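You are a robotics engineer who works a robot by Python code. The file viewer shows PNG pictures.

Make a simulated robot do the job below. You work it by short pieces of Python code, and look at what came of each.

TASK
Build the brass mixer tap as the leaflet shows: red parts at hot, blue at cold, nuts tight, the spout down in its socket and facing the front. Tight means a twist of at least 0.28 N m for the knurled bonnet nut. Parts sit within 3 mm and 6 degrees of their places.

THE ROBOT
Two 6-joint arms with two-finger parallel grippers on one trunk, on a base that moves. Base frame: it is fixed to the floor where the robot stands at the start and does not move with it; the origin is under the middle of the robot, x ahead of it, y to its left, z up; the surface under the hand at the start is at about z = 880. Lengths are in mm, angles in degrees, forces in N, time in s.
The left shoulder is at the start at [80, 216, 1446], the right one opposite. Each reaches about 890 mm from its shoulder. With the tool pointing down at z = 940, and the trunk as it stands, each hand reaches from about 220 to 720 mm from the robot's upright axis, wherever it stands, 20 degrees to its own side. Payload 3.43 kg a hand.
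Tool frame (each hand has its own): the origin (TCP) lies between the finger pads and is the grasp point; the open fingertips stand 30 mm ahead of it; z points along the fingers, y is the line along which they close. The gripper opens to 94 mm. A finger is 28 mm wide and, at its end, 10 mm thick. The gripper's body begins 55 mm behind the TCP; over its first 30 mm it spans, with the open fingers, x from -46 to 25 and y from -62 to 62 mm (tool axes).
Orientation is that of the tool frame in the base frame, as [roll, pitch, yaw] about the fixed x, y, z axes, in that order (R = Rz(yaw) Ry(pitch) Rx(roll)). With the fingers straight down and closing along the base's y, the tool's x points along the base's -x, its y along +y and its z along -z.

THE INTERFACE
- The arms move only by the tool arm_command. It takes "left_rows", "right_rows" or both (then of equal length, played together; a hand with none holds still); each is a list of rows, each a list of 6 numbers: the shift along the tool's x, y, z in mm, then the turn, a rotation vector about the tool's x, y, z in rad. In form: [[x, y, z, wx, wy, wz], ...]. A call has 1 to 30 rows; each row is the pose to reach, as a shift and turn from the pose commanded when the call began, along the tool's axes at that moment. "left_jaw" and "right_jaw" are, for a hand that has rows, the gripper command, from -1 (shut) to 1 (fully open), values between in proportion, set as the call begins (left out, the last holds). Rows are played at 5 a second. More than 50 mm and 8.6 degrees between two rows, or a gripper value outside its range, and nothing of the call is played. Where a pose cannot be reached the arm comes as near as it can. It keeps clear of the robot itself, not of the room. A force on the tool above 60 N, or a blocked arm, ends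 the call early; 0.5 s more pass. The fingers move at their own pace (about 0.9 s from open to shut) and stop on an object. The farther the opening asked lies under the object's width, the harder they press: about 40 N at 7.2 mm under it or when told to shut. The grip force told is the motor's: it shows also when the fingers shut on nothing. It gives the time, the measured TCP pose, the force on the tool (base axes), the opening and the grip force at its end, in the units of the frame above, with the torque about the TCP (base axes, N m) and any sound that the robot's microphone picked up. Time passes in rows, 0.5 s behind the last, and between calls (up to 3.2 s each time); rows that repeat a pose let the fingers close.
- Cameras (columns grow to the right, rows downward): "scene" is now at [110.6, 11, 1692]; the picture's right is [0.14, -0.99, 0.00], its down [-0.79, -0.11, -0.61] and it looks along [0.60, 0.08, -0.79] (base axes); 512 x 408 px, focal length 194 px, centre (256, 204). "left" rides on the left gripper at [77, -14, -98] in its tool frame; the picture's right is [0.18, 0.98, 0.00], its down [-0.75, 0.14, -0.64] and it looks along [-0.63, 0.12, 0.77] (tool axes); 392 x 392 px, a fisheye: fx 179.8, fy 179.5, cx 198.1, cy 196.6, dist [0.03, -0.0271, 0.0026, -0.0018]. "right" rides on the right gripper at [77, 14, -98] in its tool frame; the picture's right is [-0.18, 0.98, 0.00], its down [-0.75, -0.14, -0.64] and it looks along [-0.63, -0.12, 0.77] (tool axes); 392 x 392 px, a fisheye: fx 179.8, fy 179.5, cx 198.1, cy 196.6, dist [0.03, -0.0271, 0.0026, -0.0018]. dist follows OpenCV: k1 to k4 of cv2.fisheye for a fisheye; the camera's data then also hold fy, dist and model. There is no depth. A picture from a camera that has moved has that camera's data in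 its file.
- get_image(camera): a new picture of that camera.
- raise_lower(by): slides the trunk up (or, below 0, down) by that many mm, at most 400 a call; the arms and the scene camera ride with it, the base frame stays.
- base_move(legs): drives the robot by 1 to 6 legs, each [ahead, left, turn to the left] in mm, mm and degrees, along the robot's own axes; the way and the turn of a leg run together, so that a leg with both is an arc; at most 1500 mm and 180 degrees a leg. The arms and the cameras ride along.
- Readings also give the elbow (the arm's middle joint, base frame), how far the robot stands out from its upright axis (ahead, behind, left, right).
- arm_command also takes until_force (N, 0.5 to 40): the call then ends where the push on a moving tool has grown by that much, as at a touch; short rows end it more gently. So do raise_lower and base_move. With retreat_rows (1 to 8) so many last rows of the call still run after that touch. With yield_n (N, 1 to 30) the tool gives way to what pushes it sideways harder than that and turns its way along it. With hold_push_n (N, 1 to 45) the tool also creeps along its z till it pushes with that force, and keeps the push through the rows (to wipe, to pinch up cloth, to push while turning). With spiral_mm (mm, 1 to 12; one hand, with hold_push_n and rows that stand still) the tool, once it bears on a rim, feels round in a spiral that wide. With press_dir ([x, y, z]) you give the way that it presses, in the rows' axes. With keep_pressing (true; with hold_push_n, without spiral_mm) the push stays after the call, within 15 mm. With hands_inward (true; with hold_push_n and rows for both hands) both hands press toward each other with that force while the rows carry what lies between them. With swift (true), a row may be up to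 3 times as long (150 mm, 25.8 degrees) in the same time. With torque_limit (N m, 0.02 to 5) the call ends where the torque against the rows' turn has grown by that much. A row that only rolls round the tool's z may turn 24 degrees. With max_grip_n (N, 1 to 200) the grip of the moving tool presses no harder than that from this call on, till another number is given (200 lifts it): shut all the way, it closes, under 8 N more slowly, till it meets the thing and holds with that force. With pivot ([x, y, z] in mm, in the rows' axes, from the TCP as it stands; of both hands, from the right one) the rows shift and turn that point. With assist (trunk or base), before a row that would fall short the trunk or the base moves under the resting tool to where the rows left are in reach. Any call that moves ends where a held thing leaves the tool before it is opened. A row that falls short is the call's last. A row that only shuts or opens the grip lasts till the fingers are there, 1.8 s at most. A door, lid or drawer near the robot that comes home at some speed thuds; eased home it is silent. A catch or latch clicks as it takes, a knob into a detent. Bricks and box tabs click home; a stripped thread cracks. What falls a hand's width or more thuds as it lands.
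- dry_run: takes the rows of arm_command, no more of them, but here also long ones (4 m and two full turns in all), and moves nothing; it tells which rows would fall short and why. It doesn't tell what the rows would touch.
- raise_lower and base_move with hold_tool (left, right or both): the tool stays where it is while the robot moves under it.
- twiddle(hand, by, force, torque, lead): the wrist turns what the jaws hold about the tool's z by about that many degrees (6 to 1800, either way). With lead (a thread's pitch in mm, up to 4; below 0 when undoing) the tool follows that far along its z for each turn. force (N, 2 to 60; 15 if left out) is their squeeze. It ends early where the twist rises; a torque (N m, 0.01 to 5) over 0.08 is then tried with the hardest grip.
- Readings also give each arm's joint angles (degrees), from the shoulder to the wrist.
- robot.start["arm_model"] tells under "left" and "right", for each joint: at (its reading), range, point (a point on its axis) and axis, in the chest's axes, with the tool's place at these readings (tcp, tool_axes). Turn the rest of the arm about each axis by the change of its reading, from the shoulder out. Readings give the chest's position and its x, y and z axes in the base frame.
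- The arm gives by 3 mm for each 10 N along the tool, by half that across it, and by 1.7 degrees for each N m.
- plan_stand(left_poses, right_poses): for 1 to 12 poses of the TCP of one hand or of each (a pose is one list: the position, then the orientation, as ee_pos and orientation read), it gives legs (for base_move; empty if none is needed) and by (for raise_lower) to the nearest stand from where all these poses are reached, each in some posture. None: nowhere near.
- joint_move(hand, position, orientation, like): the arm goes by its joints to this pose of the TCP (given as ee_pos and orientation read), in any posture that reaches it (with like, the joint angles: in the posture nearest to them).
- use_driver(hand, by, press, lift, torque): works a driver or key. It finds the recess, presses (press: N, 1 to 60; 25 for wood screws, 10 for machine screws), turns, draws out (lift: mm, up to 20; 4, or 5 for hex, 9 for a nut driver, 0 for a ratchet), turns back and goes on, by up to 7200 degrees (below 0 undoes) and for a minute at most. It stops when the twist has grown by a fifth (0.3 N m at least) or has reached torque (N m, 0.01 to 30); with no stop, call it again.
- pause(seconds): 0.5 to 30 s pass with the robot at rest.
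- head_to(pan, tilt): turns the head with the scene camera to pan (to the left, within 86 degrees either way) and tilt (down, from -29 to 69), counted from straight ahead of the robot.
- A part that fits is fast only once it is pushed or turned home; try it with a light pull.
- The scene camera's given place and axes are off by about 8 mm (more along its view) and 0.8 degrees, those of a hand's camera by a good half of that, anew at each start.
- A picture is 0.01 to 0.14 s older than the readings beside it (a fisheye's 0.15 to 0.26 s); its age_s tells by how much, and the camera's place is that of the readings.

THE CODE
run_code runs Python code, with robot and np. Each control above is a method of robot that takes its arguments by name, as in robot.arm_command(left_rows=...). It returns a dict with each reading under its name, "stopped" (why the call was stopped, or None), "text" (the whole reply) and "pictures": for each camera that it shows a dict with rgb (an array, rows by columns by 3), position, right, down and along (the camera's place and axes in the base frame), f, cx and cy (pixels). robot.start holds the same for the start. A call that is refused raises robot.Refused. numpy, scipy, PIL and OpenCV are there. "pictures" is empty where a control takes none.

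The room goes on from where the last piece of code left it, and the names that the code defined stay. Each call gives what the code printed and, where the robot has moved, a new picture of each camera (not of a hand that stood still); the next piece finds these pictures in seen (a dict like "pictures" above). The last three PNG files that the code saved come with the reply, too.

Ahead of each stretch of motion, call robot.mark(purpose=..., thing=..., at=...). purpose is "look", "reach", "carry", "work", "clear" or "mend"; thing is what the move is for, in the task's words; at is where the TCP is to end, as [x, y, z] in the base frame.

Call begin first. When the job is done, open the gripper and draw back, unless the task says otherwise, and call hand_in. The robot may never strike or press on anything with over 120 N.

Request:
begin()

```text
The code runs in /workdir/runs/start0.
time: 0.0
left_ee_pos: [515.0, 206.6, 1000.2]
left_orientation: [-180.0, 0.1, -180.0]
left_ft_force: [-0.6, 0.6, -1.0]
left_ft_torque: [0.01, 0.02, -0.02]
left_grip_width: 94.2
left_grip_force: 0.0
left_joint angles: [-1.3, 15.2, 0.0, 99.6, 0.0, -114.8, 1.3]
left_elbow: [210.7, 214.3, 1104.9]
right_ee_pos: [516.5, -123.9, 999.6]
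right_orientation: [-180.0, 0.0, 180.0]
right_ft_force: [-0.6, 0.7, -0.2]
right_ft_torque: [-0.02, 0.02, -0.01]
right_grip_width: 93.7
right_grip_force: 0.1
right_joint angles: [-11.8, 17.0, 0.0, 97.0, 0.0, -114.0, 11.8]
right_elbow: [220.9, -185.0, 1107.6]
trunk travel left (down, up): [-777.0, 63.0]
robot x, y, heading: [0.2, 0.1, 0.1]
stands out: [564.0, 332.0, 305.0, 304.0]
chest position: [-0.0, 0.5, 1445.7]
chest axes: [[1.0, 0.0, -0.0002], [0.0, 1.0, 0.0], [0.0002, 0.0, 1.0]]
head pan, tilt: [7.8, 52.6]
at 0 s; pictures: scene, right, left
```

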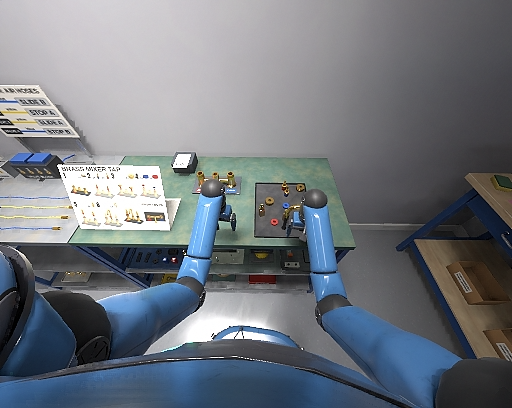

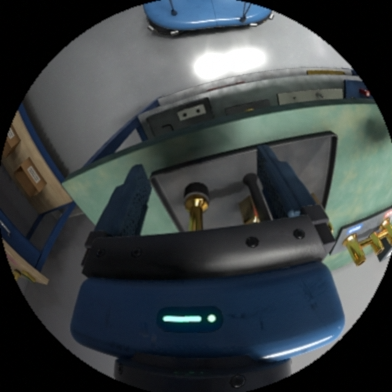

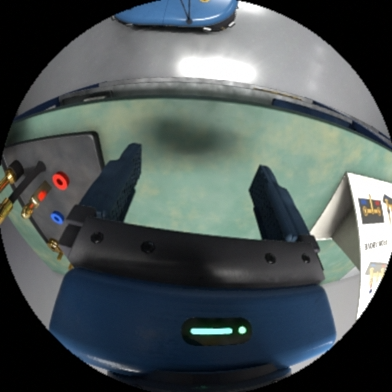

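```python
from PIL import Image
import cv2, os
print(robot.start.keys())
print(robot.start['arm_model'])
p=robot.get_image(camera='scene')
print(p.keys()); print({k:v for k,v in p['pictures']['scene'].items() if k!='rgb'})
def crop(img,x0,y0,x1,y1,s,name):
    im=Image.fromarray(img[y0:y1,x0:x1]).resize(((x1-x0)*s,(y1-y0)*s),Image.BICUBIC); im.save(name)
img=p['pictures']['scene']['rgb']
crop(img,50,155,190,240,8,'a.png')
crop(img,180,150,340,250,8,'b.png')
print(os.getcwd(), os.listdir('.'))
```

```text
dict_keys(['stopped', 'text', 'time', 'left_ee_pos', 'left_orientation', 'left_ft_force', 'left_ft_torque', 'left_grip_width', 'left_grip_force', 'left_joint angles', 'left_elbow', 'right_ee_pos', 'right_orientation', 'right_ft_force', 'right_ft_torque', 'right_grip_width', 'right_grip_force', 'right_joint angles', 'right_elbow', 'trunk travel left (down, up)', 'robot x, y, heading', 'stands out', 'chest position', 'chest axes', 'head pan, tilt', 'pictures', 'arm_model'])
{'left': {'at': [-1.3, 15.2, 0.0, 99.55, 0.0, -114.76, 1.3], 'range': [[-107.0, 107.0], [-66.0, 124.0], [0.0, 0.0], [2.0, 147.0], [-164.0, 164.0], [-115.0, 115.0], [-172.0, 172.0]], 'point': [[79.6, 215.6, 102.1], [79.7, 215.6, 0.2], [108.2, 215.0, -104.7], [210.5, 212.6, -339.8], [318.2, 210.2, -330.8], [514.2, 205.7, -240.4], [514.2, 205.7, -310.4]], 'axis': [[-0.0002, 0.0, 1.0], [-0.0227, -0.9997, 0.0], [0.0, 0.0, 0.0], [-0.0227, -0.9997, 0.0], [-0.9078, 0.0207, -0.4189], [-0.0227, -0.9997, 0.0], [-0.0002, 0.0, 1.0]], 'slides': [False, False, False, False, False, False, False], 'tcp': [514.3, 205.7, -445.4], 'tool_axes': [[-1.0, 0.0, -0.0002], [0.0, 1.0, 0.0], [0.0002, 0.0, -1.0]]}, 'right': {'at': [-11.85, 16.98, 0.0, 96.99, 0.0, -113.96, 11.84], 'range': [[-107.0, 107.0], [-66.0, 124.0], [0.0, 0.0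], [2.0, 147.0], [-164.0, 164.0], [-115.0, 115.0], [-172.0, 172.0]], 'point': [[79.6, -215.7, 102.1], [79.7, -215.7, 0.2], [110.8, -209.1, -103.8], [218.0, -186.7, -335.6], [323.6, -164.5, -328.1], [516.7, -124.0, -240.4], [516.7, -124.0, -310.4]], 'axis': [[0.0002, 0.0, -1.0], [0.2053, -0.9787, 0.0], [0.0, 0.0, 0.0], [0.2053, -0.9787, 0.0], [0.8943, 0.1876, 0.4064], [0.2053, -0.9787, 0.0001], [0.0002, 0.0, -1.0]], 'slides': [False, False, False, False, False, False, False], 'tcp': [516.7, -124.0, -445.4], 'tool_axes': [[-1.0, -0.0001, -0.0002], [-0.0001, 1.0, 0.0], [0.0002, 0.0, -1.0]]}}
dict_keys(['stopped', 'text', 'taken', 'pictures'])
{'position': array([ 110.6,   11. , 1692. ]), 'right': array([ 0.1354, -0.9908,  0.    ]), 'down': array([-0.7869, -0.1075, -0.6077]), 'along': array([ 0.6021,  0.0823, -0.7942]), 'f': 193.7, 'cx': 256.0, 'cy': 204.0, 'age_s': 0.025}
/workdir/runs/start0 ['now.json', '.link', '.new', 'a.png', '.mark', '.shown', 'printed.txt', 'pics', 'b.png']
at 0 s; pictures: a.png, b.png
```

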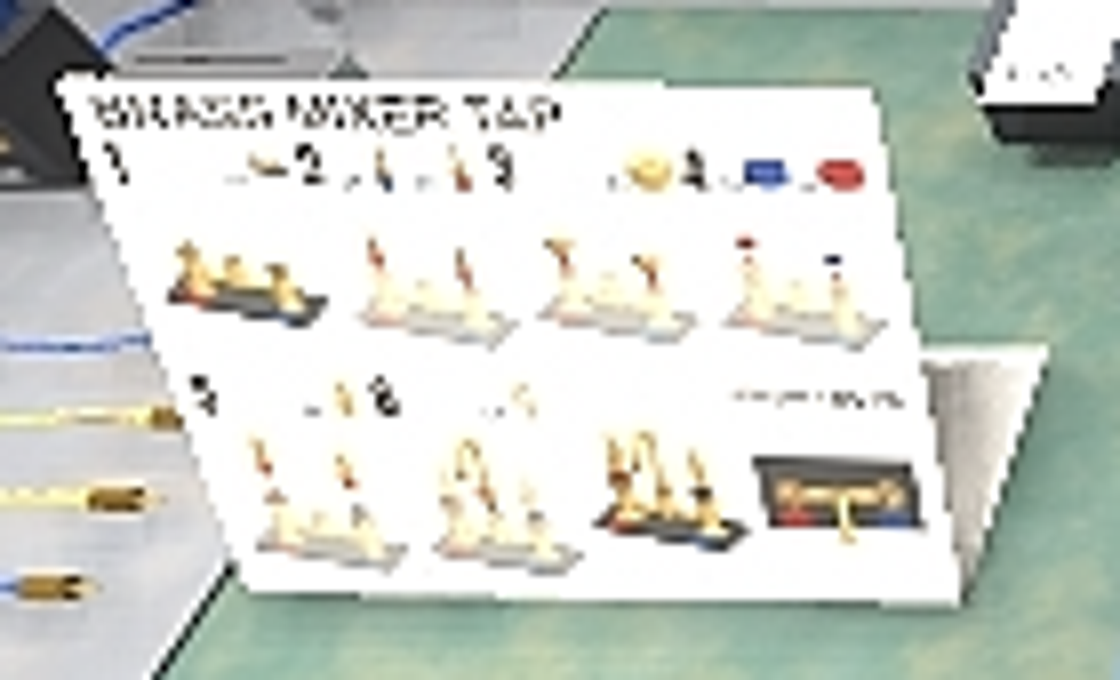

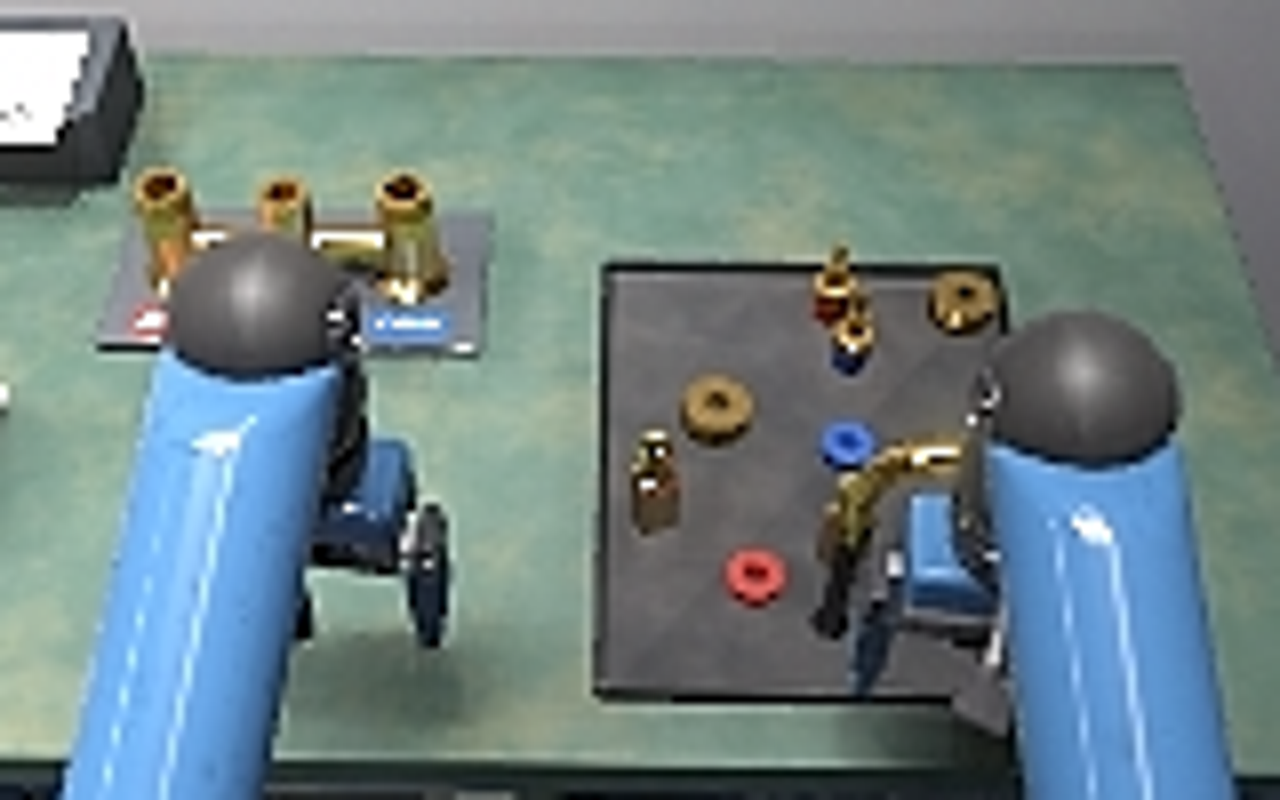

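```python
from scipy.spatial.transform import Rotation as Rot
def avg(cam,n=8):
    ps=[robot.get_image(camera=cam)['pictures'][cam] for i in range(n)]
    q=dict(ps[-1]); q['rgb']=np.clip(np.mean([p['rgb'].astype(float) for p in ps],0)+.5,0,255).astype(np.uint8)
    return q
def ray(P,u,v):
    if 'dist' in P:
        K=np.array([[P['f'],0,P['cx']],[0,P.get('fy',P['f']),P['cy']],[0,0,1.]])
        x=(u-P['cx'])/K[0,0]; y=(v-P['cy'])/K[1,1]; rd=np.hypot(x,y); th=rd
        k=P['dist']
        for i in range(20):
            f=th*(1+k[0]*th**2+k[1]*th**4+k[2]*th**6+k[3]*th**8)-rd
            df=1+3*k[0]*th**2+5*k[1]*th**4+7*k[2]*th**6+9*k[3]*th**8
            th-=f/df
        d=np.array([np.sin(th)*x/max(rd,1e-9),np.sin(th)*y/max(rd,1e-9),np.cos(th)])
    else:
        d=np.array([(u-P['cx'])/P['f'],(v-P['cy'])/P['f'],1.]); d/=np.linalg.norm(d)
    return d[0]*np.array(P['right'])+d[1]*np.array(P['down'])+d[2]*np.array(P['along'])
def onz(P,u,v,z):
    d=ray(P,u,v); o=np.array(P['position']); return o+d*(z-o[2])/d[2]
def proj(P,X):
    X=np.atleast_2d(np.array(X,float))-np.array(P['position'])
    c=np.stack([X@np.array(P['right']),X@np.array(P['down']),X@np.array(P['along'])],1)
    if 'dist' in P:
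        r=np.hypot(c[:,0],c[:,1]); th=np.arctan2(r,c[:,2]); k=P['dist']
        rd=th*(1+k[0]*th**2+k[1]*th**4+k[2]*th**6+k[3]*th**8)
        return np.stack([P['cx']+P['f']*rd*c[:,0]/np.maximum(r,1e-9),P['cy']+P.get('fy',P['f'])*rd*c[:,1]/np.maximum(r,1e-9)],1)
    return np.stack([P['cx']+P['f']*c[:,0]/c[:,2],P['cy']+P['f']*c[:,1]/c[:,2]],1)
np.set_printoptions(precision=2,suppress=True,linewidth=160)
S0=avg('scene'); L0=avg('left'); R0=avg('right')
print({k:v for k,v in L0.items() if k!='rgb'})
for n,(u,v,z) in dict(trayTL=(255.5,183.5,885),trayBL=(254.5,237,885),trayTR=(305,183.5,885),plateBL=(192.3,193.5,885),plateBR=(240,194,885),plateTR=(241.5,177,885),hot=(200,173.3,945),mid=(215.3,174,935),cold=(230.2,173.6,945),
   nut1=(269.7,200.5,895),nut2=(300.5,187,895),blue=(286,205.3,890),red=(274.4,221.6,890),handle=(262,214.5,885),cartR=(283.6,189,885),cartB=(286,195.5,885),
   leafBL=(80.5,229,880),leafBR=(170,230.5,880),tableFront=(250,245.5,880),tableBack=(250,157.5,880)).items():
    print(n,onz(S0,u,v,z))
crop(S0['rgb'],50,155,190,240,8,'a.png')
crop(R0['rgb'],100,100,392,300,4,'b.png')
crop(L0['rgb'],0,100,392,320,3,'c.png')
```

```text
{'position': array([ 437.7,  191. , 1096.6]), 'right': array([-0.18,  0.98,  0.  ]), 'down': array([0.75, 0.14, 0.64]), 'along': array([ 0.63,  0.12, -0.77]), 'f': 179.8, 'cx': 198.1, 'cy': 196.6, 'fy': 179.5, 'dist': array([ 0.03, -0.03,  0.  , -0.  ]), 'model': 'fisheye', 'age_s': 0.226}
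trayTL [868.01 117.4  885.  ]
trayBL [530.39  75.42 885.  ]
trayTR [ 906.26 -162.55  885.  ]
plateBL [746.89 449.83 885.  ]
plateBR [778.71 190.52 885.  ]
plateTR [908.68 206.02 885.  ]
hot [846.67 423.94 945.  ]
mid [862.67 343.11 935.  ]
cold [866.94 258.08 945.  ]
nut1 [747.51  25.41 895.  ]
nut2 [ 866.08 -135.18  895.  ]
blue [731.27 -61.21 890.  ]
red [623.72  -9.38 890.  ]
handle [660.51  55.67 885.  ]
cartR [847.6 -43.6 885. ]
cartB [802.02 -58.85 885.  ]
leafBL [462.21 910.   880.  ]
leafBR [512.58 480.7  880.  ]
tableFront [487.71  90.02 880.  ]
tableBack [1096.06  184.84  880.  ]
at 0 s; pictures: a.png, b.png, c.png
```

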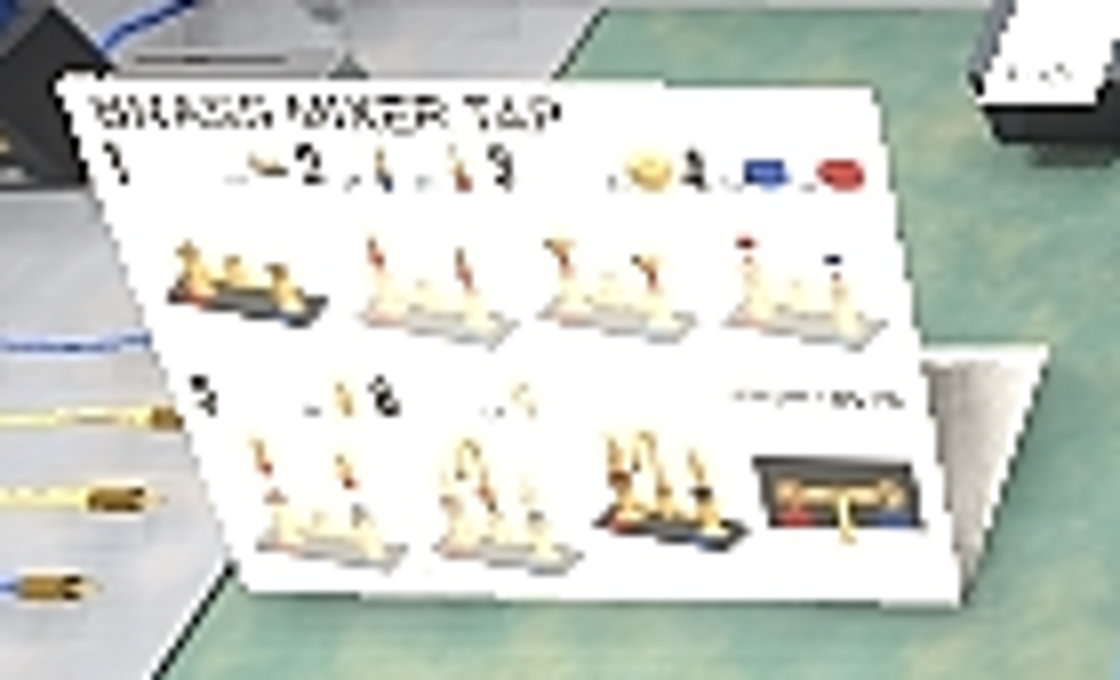

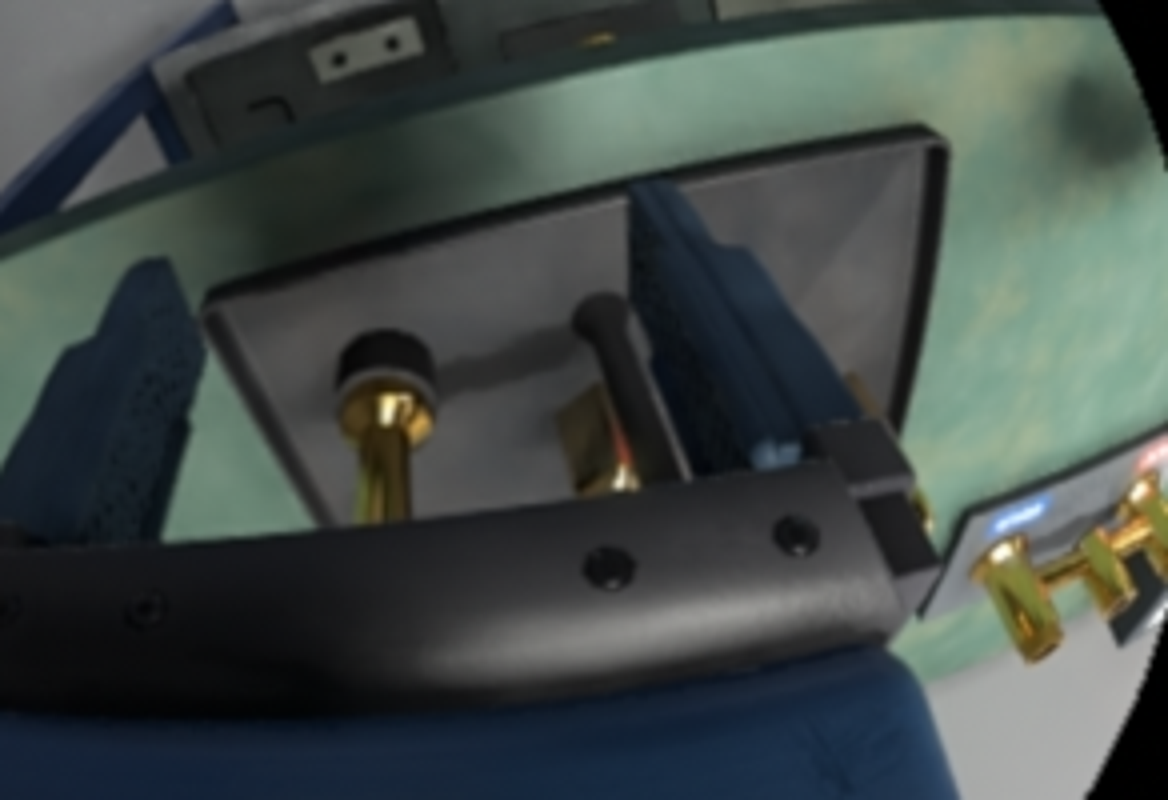

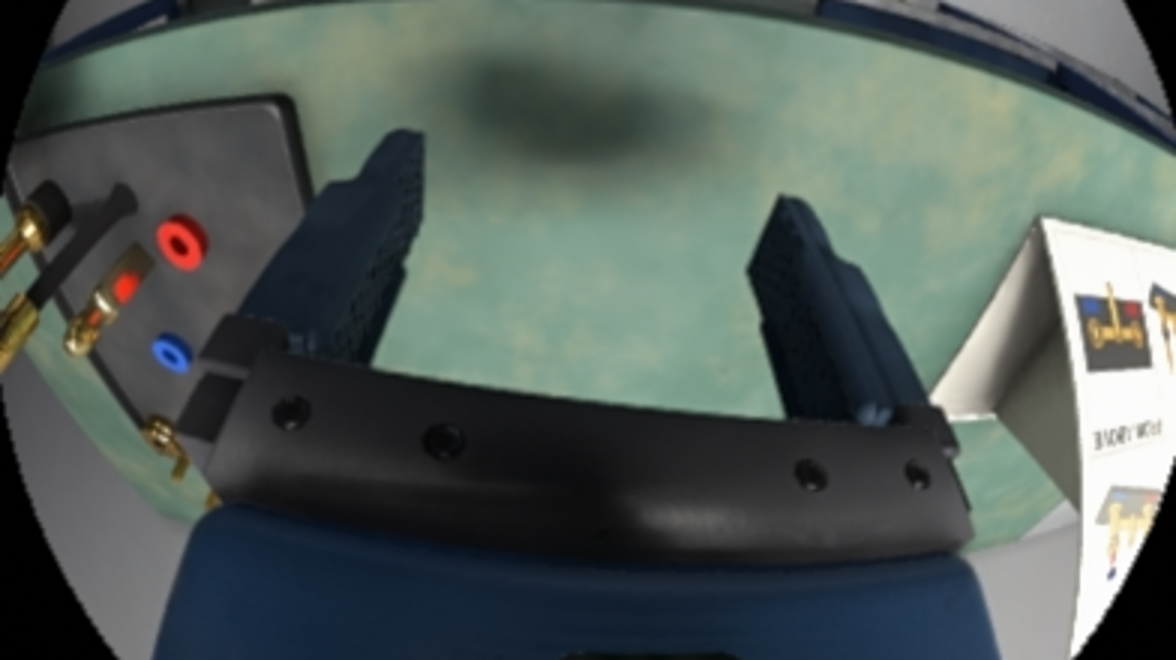

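```python
from PIL import ImageDraw
def zoom(P,x0,y0,x1,y1,s,name,step=10,pts=None,gam=1.0):
    img=P['rgb']
    if gam!=1: img=(255*(img/255.)**gam).astype(np.uint8)
    im=Image.fromarray(img[y0:y1,x0:x1]).resize(((x1-x0)*s,(y1-y0)*s),Image.BICUBIC)
    d=ImageDraw.Draw(im)
    for x in range((x0//step+1)*step,x1,step):
        X=(x-x0+.5)*s; d.line([(X,0),(X,6)],fill=(255,0,255)); d.text((X-8,8),str(x),fill=(255,0,255))
        for y in range((y0//step+1)*step,y1,step):
            Y=(y-y0+.5)*s; d.point([(X,Y),(X+1,Y),(X,Y+1),(X-1,Y),(X,Y-1)],fill=(255,0,255))
    for y in range((y0//step+1)*step,y1,step):
        Y=(y-y0+.5)*s; d.line([(0,Y),(6,Y)],fill=(255,0,255)); d.text((8,Y-5),str(y),fill=(255,0,255))
    if pts is not None:
        for u,v in proj(P,pts):
            X=(u-x0+.5)*s;Y=(v-y0+.5)*s; d.ellipse([X-1,Y-1,X+1,Y+1],fill=(0,255,255))
    im.save(name)
def tri(obs):
    A=np.zeros((3,3));b=np.zeros(3)
    for P,u,v in obs:
        d=ray(P,u,v); d/=np.linalg.norm(d); M=np.eye(3)-np.outer(d,d); A+=M; b+=M@np.array(P['position'])
    X=np.linalg.solve(A,b)
    return X,[ (proj(P,X)[0]-[u,v]) for P,u,v in obs]
zoom(S0,30,140,370,360,4,'a.png',20,gam=.7)
zoom(R0,0,0,392,290,3,'b.png',20,gam=.7)
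zoom(L0,0,0,392,330,3,'c.png',20,gam=.7)
```

```text
at 0 s; pictures: a.png, b.png, c.png
```

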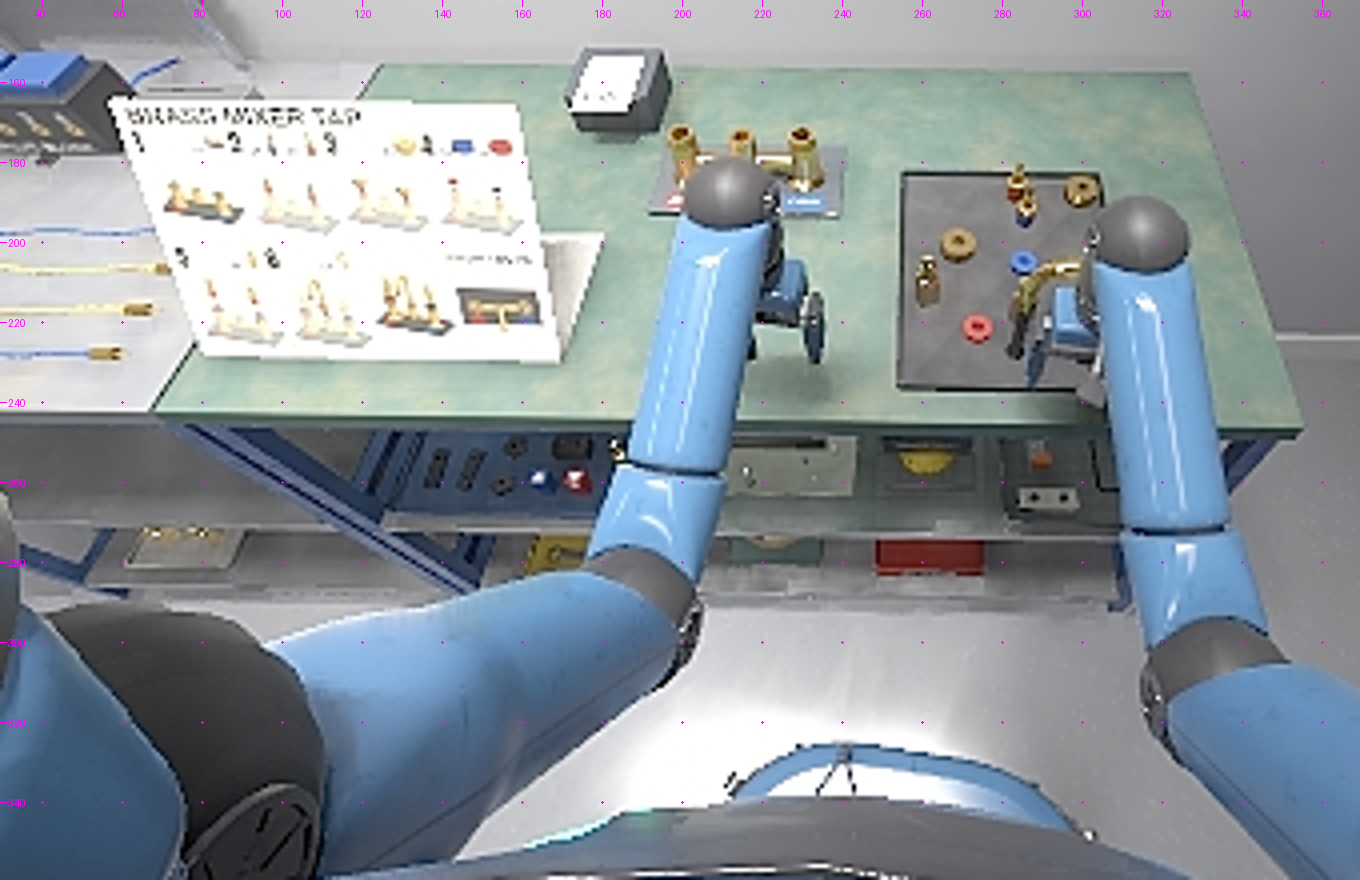

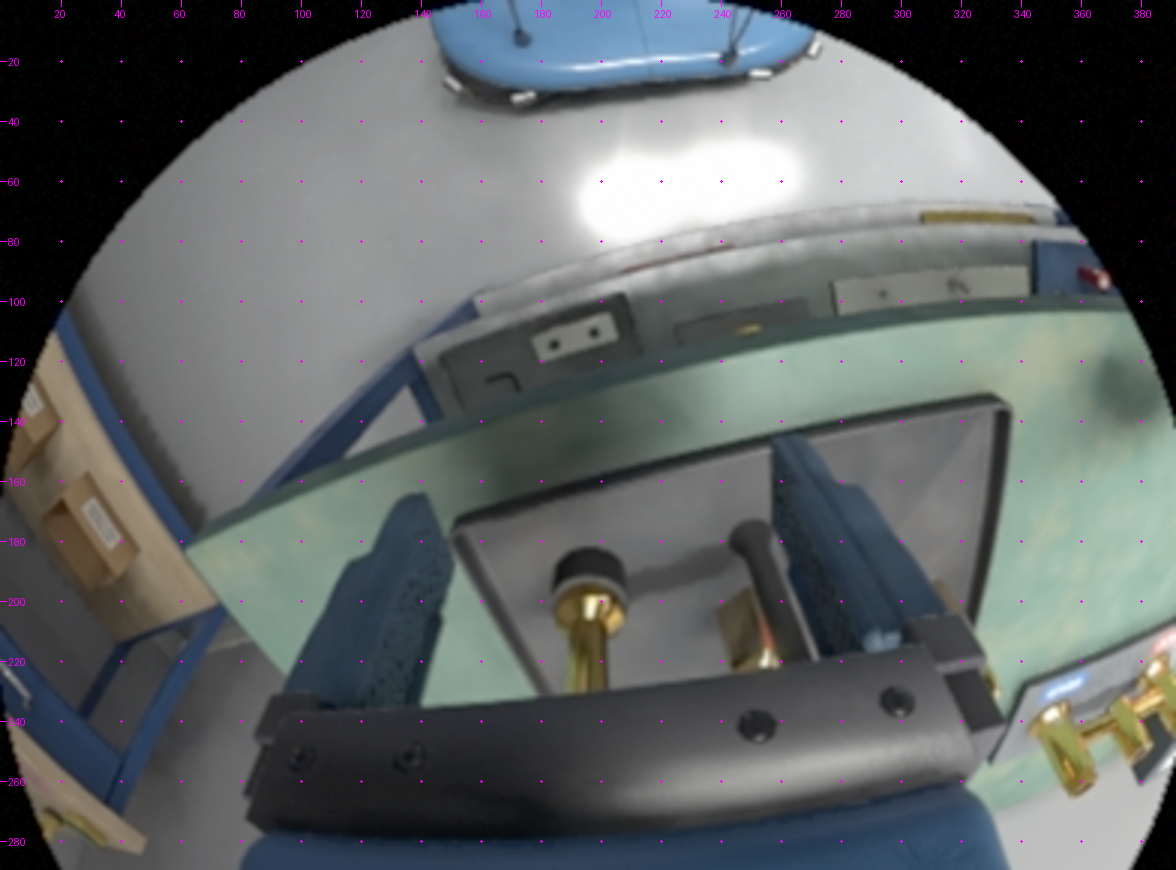

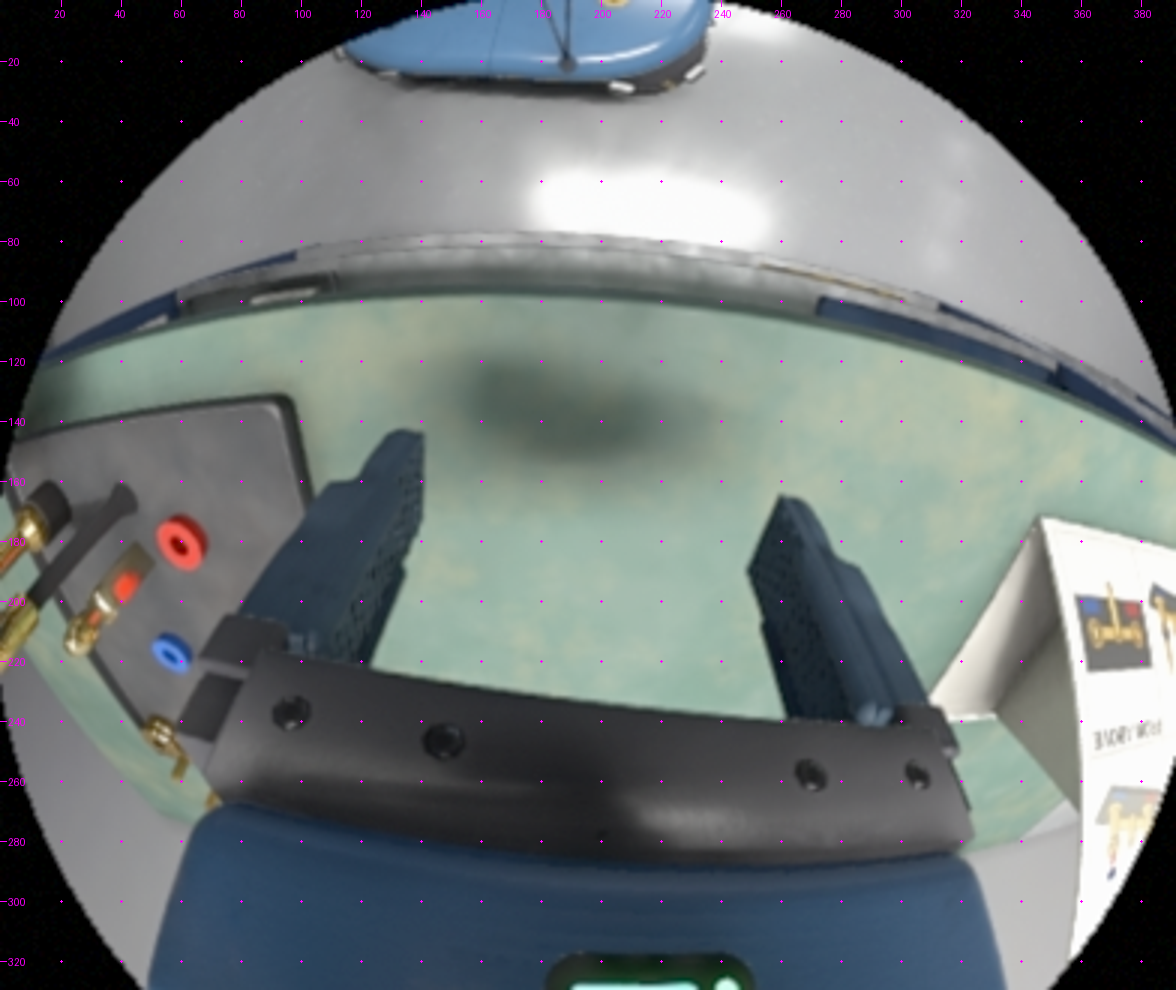

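```python
print('base L',tri([(L0,206,29),(R0,253,24)]))
print('base R',tri([(L0,129,24),(R0,174,32)]))
print('tray corner',tri([(L0,96,133),(R0,335,134),(S0,254,236.3)]))
print('table corner',tri([(R0,61.5,182),(S0,354.5,246.5)]))
print('shelf corner',tri([(R0,137,115),(L0,58,97)]))
print('lowshelf corner',tri([(R0,157,99),(L0,98,83),(S0,311,290)]))
print('leaf BR',tri([(L0,346,172),(S0,169.5,230)]))
print('leaf back',tri([(L0,309,239),(S0,180.5,198)]))
print('red',tri([(L0,59,181),(S0,273.8,221)]))
print('blue',tri([(L0,56,218),(S0,285.3,204.5)]))
print('cold top',tri([(R0,360,262),(S0,229.6,173)]))
print('spout collar',tri([(R0,196,203),(L0,9,175)]))
print('rest foot',tri([(R0,249,179),(L0,40,166),(S0,283.3,227.3)]))
print('handle2',tri([(R0,246,199),(L0,46,185)]))
print('leaf top', onz(S0,158.5,165.5,1100),onz(S0,56.5,164,1100),onz(S0,158.5,165.5,1130),onz(S0,56.5,164,1130),onz(S0,80,228.5,880),onz(S0,169.5,230,880),onz(S0,180.5,198,880))
print(onz(S0,68,242.5,880),onz(S0,354.5,246.5,880))
```

```text
base L (array([221.61, 186.17, 189.15]), [array([-0.04,  0.16]), array([-0.01, -0.17])])
base R (array([ 217.47, -178.6 ,  181.57]), [array([-0.04,  0.4 ]), array([-0.09, -0.43])])
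tray corner (array([529.43,  74.14, 890.15]), [array([1.24, 2.63]), array([ 1.25, -1.42]), array([0.73, 0.39])])
table corner (array([ 541.88, -376.31,  882.88]), [array([0.19, 1.66]), array([-0.11,  0.66])])
shelf corner (array([ 544.73, -347.03,  476.55]), [array([0.19, 0.65]), array([ 0.03, -0.6 ])])
lowshelf corner (array([ 543.79, -353.85,  109.07]), [array([-0.47, -0.05]), array([0.03, 0.13]), array([-0.31, -0.04])])
leaf BR (array([517.37, 489.2 , 869.14]), [array([-0.02,  1.39]), array([0.01, 0.55])])
leaf back (array([703.35, 505.98, 881.13]), [array([-1.78,  2.13]), array([-0.77,  1.  ])])
red (array([612.37,  -6.83, 903.08]), [array([0.23, 3.12]), array([0.08, 1.07])])
blue (array([719.91, -58.77, 900.47]), [array([0.87, 3.09]), array([0.37, 1.27])])
cold top (array([855.75, 256.42, 961.37]), [array([ 0.2 , -0.36]), array([ 0.13, -0.15])])
spout collar (array([ 600.24, -141.72,  915.27]), [array([-0.01, -0.05]), array([0.  , 0.05])])
rest foot (array([594.42, -58.99, 888.05]), [array([2.62, 0.47]), array([0.75, 1.46]), array([0.97, 0.88])])
handle2 (array([637.61, -66.64, 882.11]), [array([0.11, 0.68]), array([ 0.09, -0.57])])
leaf top [ 717.49  540.56 1100.  ] [ 664.03 1006.92 1100.  ] [ 686.74  513.73 1130.  ] [ 635.99  956.45 1130.  ] [464.41 914.26 880.  ] [514.86 484.17 880.  ] [711.4  505.11 880.  ]
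[389.51 918.48 880.  ] [ 546.83 -378.68  880.  ]
at 0 s; pictures: none, as the robot has not moved
```

```python
from scipy.optimize import least_squares
AM=robot.start['arm_model']
def fk(h,q):
    m=AM[h]; R=np.eye(3); t=np.zeros(3); pts=[]
    for i in range(7):
        a=np.array(m['axis'][i]); p=np.array(m['point'][i]); pts.append(R@p+t)
        if np.linalg.norm(a)<.5: continue
        Ri=Rot.from_rotvec(a/np.linalg.norm(a)*np.radians(q[i]-m['at'][i])).as_matrix()
        t=R@(p-Ri@p)+t; R=R@Ri
    return R@np.array(m['tcp'])+t, R@np.array(m['tool_axes']).T, pts
def ik(h,p,Rt,q0=None,lim=False):
    m=AM[h]; idx=[0,1,3,4,5,6]
    q0=np.array(m['at'] if q0 is None else q0,float)
    def f(x):
        q=q0.copy(); q[idx]=x; P,R,_=fk(h,q)
        return np.r_[P-p,300*Rot.from_matrix(R@Rt.T).as_rotvec()]
    s=least_squares(f,q0[idx]); q=q0.copy(); q[idx]=s.x
    rg=np.array(m['range']); ok=np.all((q>=rg[:,0]-1e-6)&(q<=rg[:,1]+1e-6)) and s.cost<1
    return q,ok
def Rz(a): return Rot.from_euler('z',a,degrees=True).as_matrix()
def Ry(a): return Rot.from_euler('y',a,degrees=True).as_matrix()
def Rx(a): return Rot.from_euler('x',a,degrees=True).as_matrix()
DOWN=np.diag([-1.,1,-1])
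def ori(yaw=0,pitch=0): return Rz(yaw)@Ry(-pitch)@DOWN   # pitch>0: fingers point forward
for stand in [(225,276),(225,250),(235,260)]:
  print(stand)
  for n,(u,v,z) in dict(hot=(882,315,985),hothi=(882,315,1080),cold=(882,150,985),midhi=(882,232,1150),nut2=(838,-240,914),nut2hi=(838,-240,1020),cartR=(832,-147,950),red=(615,-83,914),redhi=(615,-83,1000),h2=(625,-143,960),h2hi=(625,-143,1020),h1hi=(660,-25,1030),spout=(580,-180,1050)).items():
    q,ok=ik('right',np.array([u-stand[0],v-stand[1],z-1445.7]),ori()); print('  ',n,q,ok)
for p,y,pt in [((324,358,1156),0,60),((300,340,1100),15,55),((290,330,1080),20,50),((300,330,1060),15,60)]:
    q,ok=ik('left',np.array(p)-[0,0,1445.7],ori(y,pt)); print(p,q,ok,fk('left',q)[2][3])
```

```text
(225, 276)
   hot [-23.81  56.98   0.    23.42   0.   -80.4   23.8 ] True
   hothi [ -23.8    53.2     0.     48.21    0.   -101.41   23.8 ] True
   cold [ -8.83  40.73   0.    54.93   0.   -95.67   8.83] True
   midhi [ -16.56   50.37    0.     66.73    0.   -117.1    16.56] False
   nut2 [ 29.38  55.94   0.    12.49  -0.01 -67.6  -29.38] False
   nut2hi [ 29.38  47.53   0.    48.48  -0.01 -96.01 -29.38] True
   cartR [ 21.46  37.02   0.    55.36  -0.   -92.37 -21.46] True
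   red [  24.79   -2.03    0.    105.25   -0.01 -103.22  -24.79] True
   redhi [  24.79    1.37    0.    117.43   -0.01 -118.8   -24.79] False
   h2 [  32.4     5.09    0.    105.47   -0.01 -110.55  -32.41] True
   h2hi [  32.4     8.21    0.    112.93   -0.01 -121.14  -32.41] False
   h1hi [  13.5     6.88    0.    116.63   -0.   -123.51  -13.51] False
   spout [  41.11    8.45    0.    118.68   -0.01 -127.12  -41.12] False
(225, 250)
   hot [-25.93  62.36   0.    12.49   0.   -74.24  25.93] False
   hothi [-25.93  56.39   0.    41.84   0.   -98.23  25.93] True
   cold [-11.33  41.82   0.    52.95   0.   -94.76  11.33] True
   midhi [ -18.9    51.84    0.     63.77    0.   -115.61   18.9 ] False
   nut2 [ 27.22  52.68   0.    18.66  -0.01 -71.34 -27.22] True
   nut2hi [ 27.22  44.44   0.    54.33  -0.01 -98.78 -27.22] True
   cartR [ 18.97  35.01   0.    58.89  -0.   -93.9  -18.98] True
   red [  20.71   -3.6     0.    106.92   -0.   -103.32  -20.71] True
   redhi [  20.71   -0.16    0.    119.16   -0.   -119.01  -20.71] False
   h2 [  28.96    3.06    0.    107.91   -0.01 -110.96  -28.97] True
   h2hi [  28.96    6.27    0.    115.41   -0.01 -121.69  -28.97] False
   h1hi [   9.47    6.13    0.    117.59   -0.   -123.72   -9.48] False
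   spout [  37.89    6.1     0.    121.73   -0.01 -127.83  -37.9 ] False
(235, 260)
   hot [-25.51  55.3    0.    26.84   0.   -82.14  25.51] True
   hothi [ -25.51   52.56    0.     49.47    0.   -102.03   25.5 ] True
   cold [-10.55  39.11   0.    57.88   0.   -96.99  10.55] True
   midhi [ -18.31   49.52    0.     68.44    0.   -117.96   18.3 ] False
   nut2 [ 28.51  49.14   0.    25.88  -0.01 -75.02 -28.51] True
   nut2hi [ 28.51  43.48   0.    56.14  -0.01 -99.62 -28.52] True
   cartR [ 20.29  33.72   0.    61.14  -0.   -94.85 -20.3 ] True
   red [  22.97   -4.48    0.    107.83   -0.   -103.35  -22.98] True
   redhi [  22.97   -1.      0.    120.11   -0.01 -119.1   -22.98] False
   h2 [  31.11    2.5     0.    108.56   -0.01 -111.06  -31.12] True
   h2hi [  31.11    5.74    0.    116.08   -0.01 -121.82  -31.12] False
   h1hi [  11.35    4.96    0.    119.05   -0.   -124.01  -11.35] False
   spout [  40.21    5.89    0.    122.     -0.01 -127.89  -40.22] False
(324, 358, 1156) [ 64.9  -25.37   0.   151.19  51.64 -89.71 -47.25] False [  28.06  105.33 -343.14]
(300, 340, 1100) [ 54.36 -41.6    0.   150.38  34.81 -65.49 -41.29] False [ -44.32   42.6  -295.42]
(290, 330, 1080) [ 44.08 -44.7    0.   150.24  21.17 -59.92 -27.02] False [ -84.44   56.62 -283.51]
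(300, 330, 1060) [ 54.55 -46.13   0.   141.76  44.38 -52.03 -53.5 ] True [ -56.89   23.74 -277.71]
at 0 s; pictures: none, as the robot has not moved
```

```python
print(tri([(L0,231,23),(R0,271,15)]),tri([(L0,113,18),(R0,150,28)]))
out=np.array([onz(R0,u,v,170) for u,v in [(144,8),(145,20),(149,29),(158,35),(172,37),(200,34),(230,30),(255,26),(268,21)]])
print(out)
for h in (0,5,10,15,20): print(h,(out@Rz(h).T)[:,0].max(), (Rz(h)@[80,-216,0])[0])
TH=6.9
def T2B(p): return Rz(TH)@np.array(p,float)
def B2T(p): return Rz(-TH)@np.array(p,float)
print([B2T(onz(L0,u,v,109)) for u,v in [(100,82),(160,77),(220,80),(300,96)]])
print([B2T(onz(L0,u,v,880)) for u,v in [(100,100),(160,97),(220,98),(300,114)]])
print('spout tip',tri([(L0,9,200),(S0,283.8,217.5)]))
print('spout top',[B2T(onz(S0,296,206.5,z)) for z in (1000,1020,1040,1060)])
zoom(S0,250,170,330,245,12,'a.png',10,gam=.8)
```

```text
(array([160.46, 288.59, 189.73]), [array([-0.07,  0.24]), array([-0.02, -0.25])]) (array([ 159.19, -284.86,  160.95]), [array([ 0.03, -0.33]), array([0.13, 0.34])])
[[  27.   -288.75  170.  ]
 [ 104.09 -297.37  170.  ]
 [ 163.65 -289.02  170.  ]
 [ 211.46 -254.64  170.  ]
 [ 241.5  -193.72  170.  ]
 [ 254.13  -65.58  170.  ]
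 [ 249.45   75.16  170.  ]
 [ 229.36  200.28  170.  ]
 [ 195.49  273.29  170.  ]]
0 254.1271856577467 80.0
5 258.87559733075517 98.52121628083383
10 271.47257429758884 116.2926266170336
15 283.4119485624297 133.17897984526994
20 293.19438676989716 149.05176062121708
[array([ 492.63, -403.11,  109.  ]), array([496.43, -55.83, 109.  ]), array([498.77, 251.83, 109.  ]), array([497.97, 721.  , 109.  ])]
[array([488.88,  16.25, 880.  ]), array([490.33,  94.83, 880.  ]), array([488.15, 164.4 , 880.  ]), array([490.08, 271.62, 880.  ])]
spout tip (array([585.52, -46.37, 986.44]), [array([0.27, 1.85]), array([0.08, 0.59])])
spout top [array([ 629.28, -172.57, 1000.  ]), array([ 614.3 , -167.65, 1020.  ]), array([ 599.33, -162.73, 1040.  ]), array([ 584.35, -157.81, 1060.  ])]
at 0 s; pictures: a.png
```

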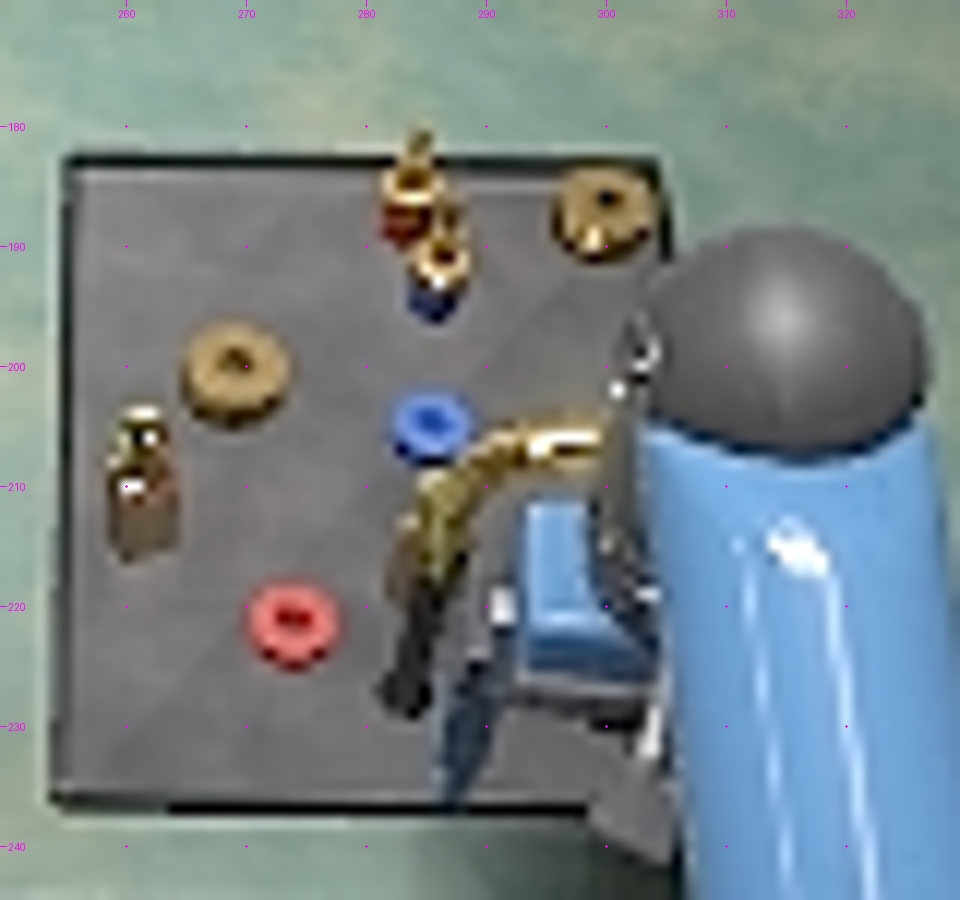

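```python
from scipy.spatial.transform import Slerp
from scipy.ndimage import gaussian_filter1d
ST=dict(robot.start); CMD={}
def meas(h): return np.array(ST[h+'_ee_pos'],float), Rot.from_euler('xyz',ST[h+'_orientation'],degrees=True).as_matrix()
def sync(h): CMD[h]=meas(h)
def upd(r,show=None):
    ST.update({k:v for k,v in r.items() if k!='pictures'})
    if r.get('stopped'): print('STOPPED:',r['stopped'])
    if show:
        h=show; p,R=meas(h)
        print('t',r.get('time'),'T',B2T(p),'ori',ST[h+'_orientation'],'F',ST[h+'_ft_force'],'M',ST[h+'_ft_torque'],'w',ST[h+'_grip_width'],'gf',ST[h+'_grip_force'],'q',ST[h+'_joint angles'],'chest',ST['chest position'])
    for l in r['text'].split('\n'):
        if not any(l.startswith(k) for k in ('time','left_','right_','trunk','robot x','stands','chest','head')): print('>>',l)
    return r
for h in ('left','right'): sync(h)
def path(p0,R0_,wps,step=32,astep=6,rnd=12,nmin=2):
    P=[p0]+[np.array(w[0],float) for w in wps]; Rs=[R0_]
    for w in wps: Rs.append(Rs[-1] if len(w)<2 or w[1] is None else w[1])
    L=[max(np.linalg.norm(P[i+1]-P[i]),np.degrees(Rot.from_matrix(Rs[i+1]@Rs[i].T).magnitude())*step/astep,1e-3) for i in range(len(wps))]
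    s=np.r_[0,np.cumsum(L)]; N=600; ss=np.linspace(0,s[-1],N)
    PP=np.stack([np.interp(ss,s,[p[k] for p in P]) for k in range(3)],1)
    if len(wps)>1 and rnd>0:
        ext=np.r_[2*PP[0]-PP[:0:-1],PP,2*PP[-1]-PP[-2::-1]]
        PP=gaussian_filter1d(ext,min(rnd/s[-1]*N,N/5),axis=0)[N-1:2*N-1]
    sl=Slerp(s,Rot.from_matrix(Rs))
    n=max(nmin,int(np.ceil(s[-1]/step))+1); n=min(n,30)
    t=np.arange(1,n+1)/n; a=0.25
    e=np.where(t<a,t*t/(2*a),np.where(t>1-a,(1-a)-(1-t)**2/(2*a),t-a/2))/(1-a)
    return [(np.array([np.interp(x*s[-1],ss,PP[:,k]) for k in range(3)]),sl(min(x*s[-1],s[-1])).as_matrix()) for x in e]
def torows(h,poses):
    p0,R0_=CMD[h]
    return [[float(x) for x in np.r_[R0_.T@(p-p0),Rot.from_matrix(R0_.T@R).as_rotvec()]] for p,R in poses]
def W(u,v,z,yaw=None,pitch=0):
    return (T2B([u,v,z]),None if yaw is None else ori(yaw+TH,pitch))
def go(h,wps,jaw=None,dry=False,step=32,astep=6,rnd=12,nmin=2,**kw):
    poses=path(*CMD[h],wps,step,astep,rnd,nmin); rows=torows(h,poses)
    if dry:
        print(robot.dry_run(**{h+'_rows':rows})['text']); return poses
    a={h+'_rows':rows}
    if jaw is not None: a[h+'_jaw']=float(np.clip(jaw/47.-1,-1,1))
    r=upd(robot.arm_command(**a,**kw),h)
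    if r['stopped'] or any(k in kw for k in ('hold_push_n','yield_n')): sync(h)
    else:
        CMD[h]=poses[-1]; p,R=meas(h); print('  meas-cmd',B2T(p-CMD[h][0]),np.degrees(Rot.from_matrix(R@CMD[h][1].T).as_rotvec()))
    return r
pl=Rz(-15)@np.array([560-185,620-238,1115.]); Rl=ori(-8,60)
print(pl,ik('left',pl-[0,0,1445.7],Rl))
_=go('left',[(pl,Rl)],dry=True)
```

```text
[ 461.09  271.93 1115.  ] (array([ 21.53, -17.18,   0.  , 137.56,  27.71, -66.62, -27.59]), np.True_)
every row is in reach
at 0 s; pictures: scene
```

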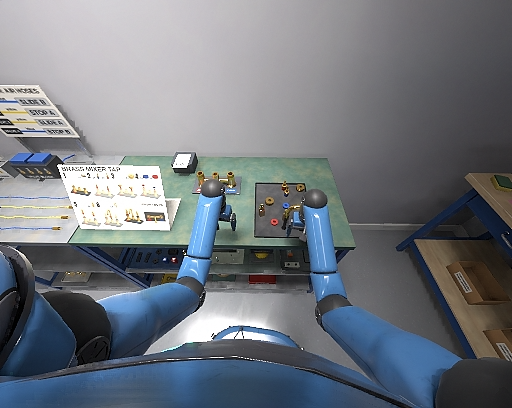

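```python
Rl=ori(-12,60)
robot.mark(purpose='look',thing='leaflet',at=pl.tolist())
go('left',[(pl,Rl)])
L1=avg('left',4)
robot.mark(purpose='reach',thing='tap body',at=[490,313,1000])
r=upd(robot.base_move(legs=[[-35,225,22]]),'right'); print(r['text'])
S2=avg('scene',4);L2=avg('left',4);R2=avg('right',4)
def rot180(P,name,s=3): Image.fromarray(P['rgb'][::-1,::-1]).resize((392*s,392*s),Image.BICUBIC).save(name)
rot180(L2,'a.png')
```

```text
t 2.9 T [ 489.72  214.52 1114.4 ] ori [179.6, 60.0, 167.8] F [-0.8, 0.7, 0.8] M [-0.01, -0.02, -0.03] w 94.2 gf 0.1 q [23.9, -16.1, 0.0, 136.9, 32.6, -69.7, -32.5] chest [0.1, 0.6, 1445.7]
>> left joints allow a turn about the tool's z of: [140.0, -200.0]
  meas-cmd [-0.7  -0.04 -0.6 ] [ 0.2  -0.04  0.15]
t 5.5 T [ 480.51  236.69 1000.  ] ori [180.0, 0.0, -158.0] F [-0.6, -0.5, -0.2] M [0.02, 0.02, 0.01] w 93.7 gf 0.1 q [-11.9, 17.0, 0.0, 97.0, 0.0, -114.0, 11.8] chest [-78.0, 214.0, 1445.2]
time: 5.5
left_ee_pos: [247.8, 637.2, 1114.8]
left_orientation: [-180.0, 59.9, -170.1]
left_ft_force: [-0.6, 0.5, -0.6]
left_ft_torque: [0.01, 0.02, 0.0]
left_grip_width: 94.2
left_grip_force: 0.0
left_joint angles: [23.9, -16.2, 0.0, 136.9, 32.7, -69.7, -32.5]
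left_elbow: [-128.1, 396.6, 1087.8]
right_ee_pos: [448.6, 292.7, 1000.0]
right_orientation: [180.0, 0.0, -158.0]
right_ft_force: [-0.6, -0.5, -0.2]
right_ft_torque: [0.02, 0.02, 0.01]
right_grip_width: 93.7
right_grip_force: 0.1
right_joint angles: [-11.9, 17.0, 0.0, 97.0, 0.0, -114.0, 11.8]
right_elbow: [196.9, 120.7, 1108.9]
trunk travel left (down, up): [-777.0, 63.0]
robot x, y, heading: [-76.6, 212.2, 22.0]
stands out: [563.0, 373.0, 383.0, 374.0]
chest position: [-78.0, 214.0, 1445.2]
chest axes: [[0.9274, 0.374, 0.0001], [-0.374, 0.9274, -0.0007], [-0.0003, 0.0006, 1.0]]
head pan, tilt: [7.8, 52.6]
at 5 s; pictures: scene, right, left, a.png
```

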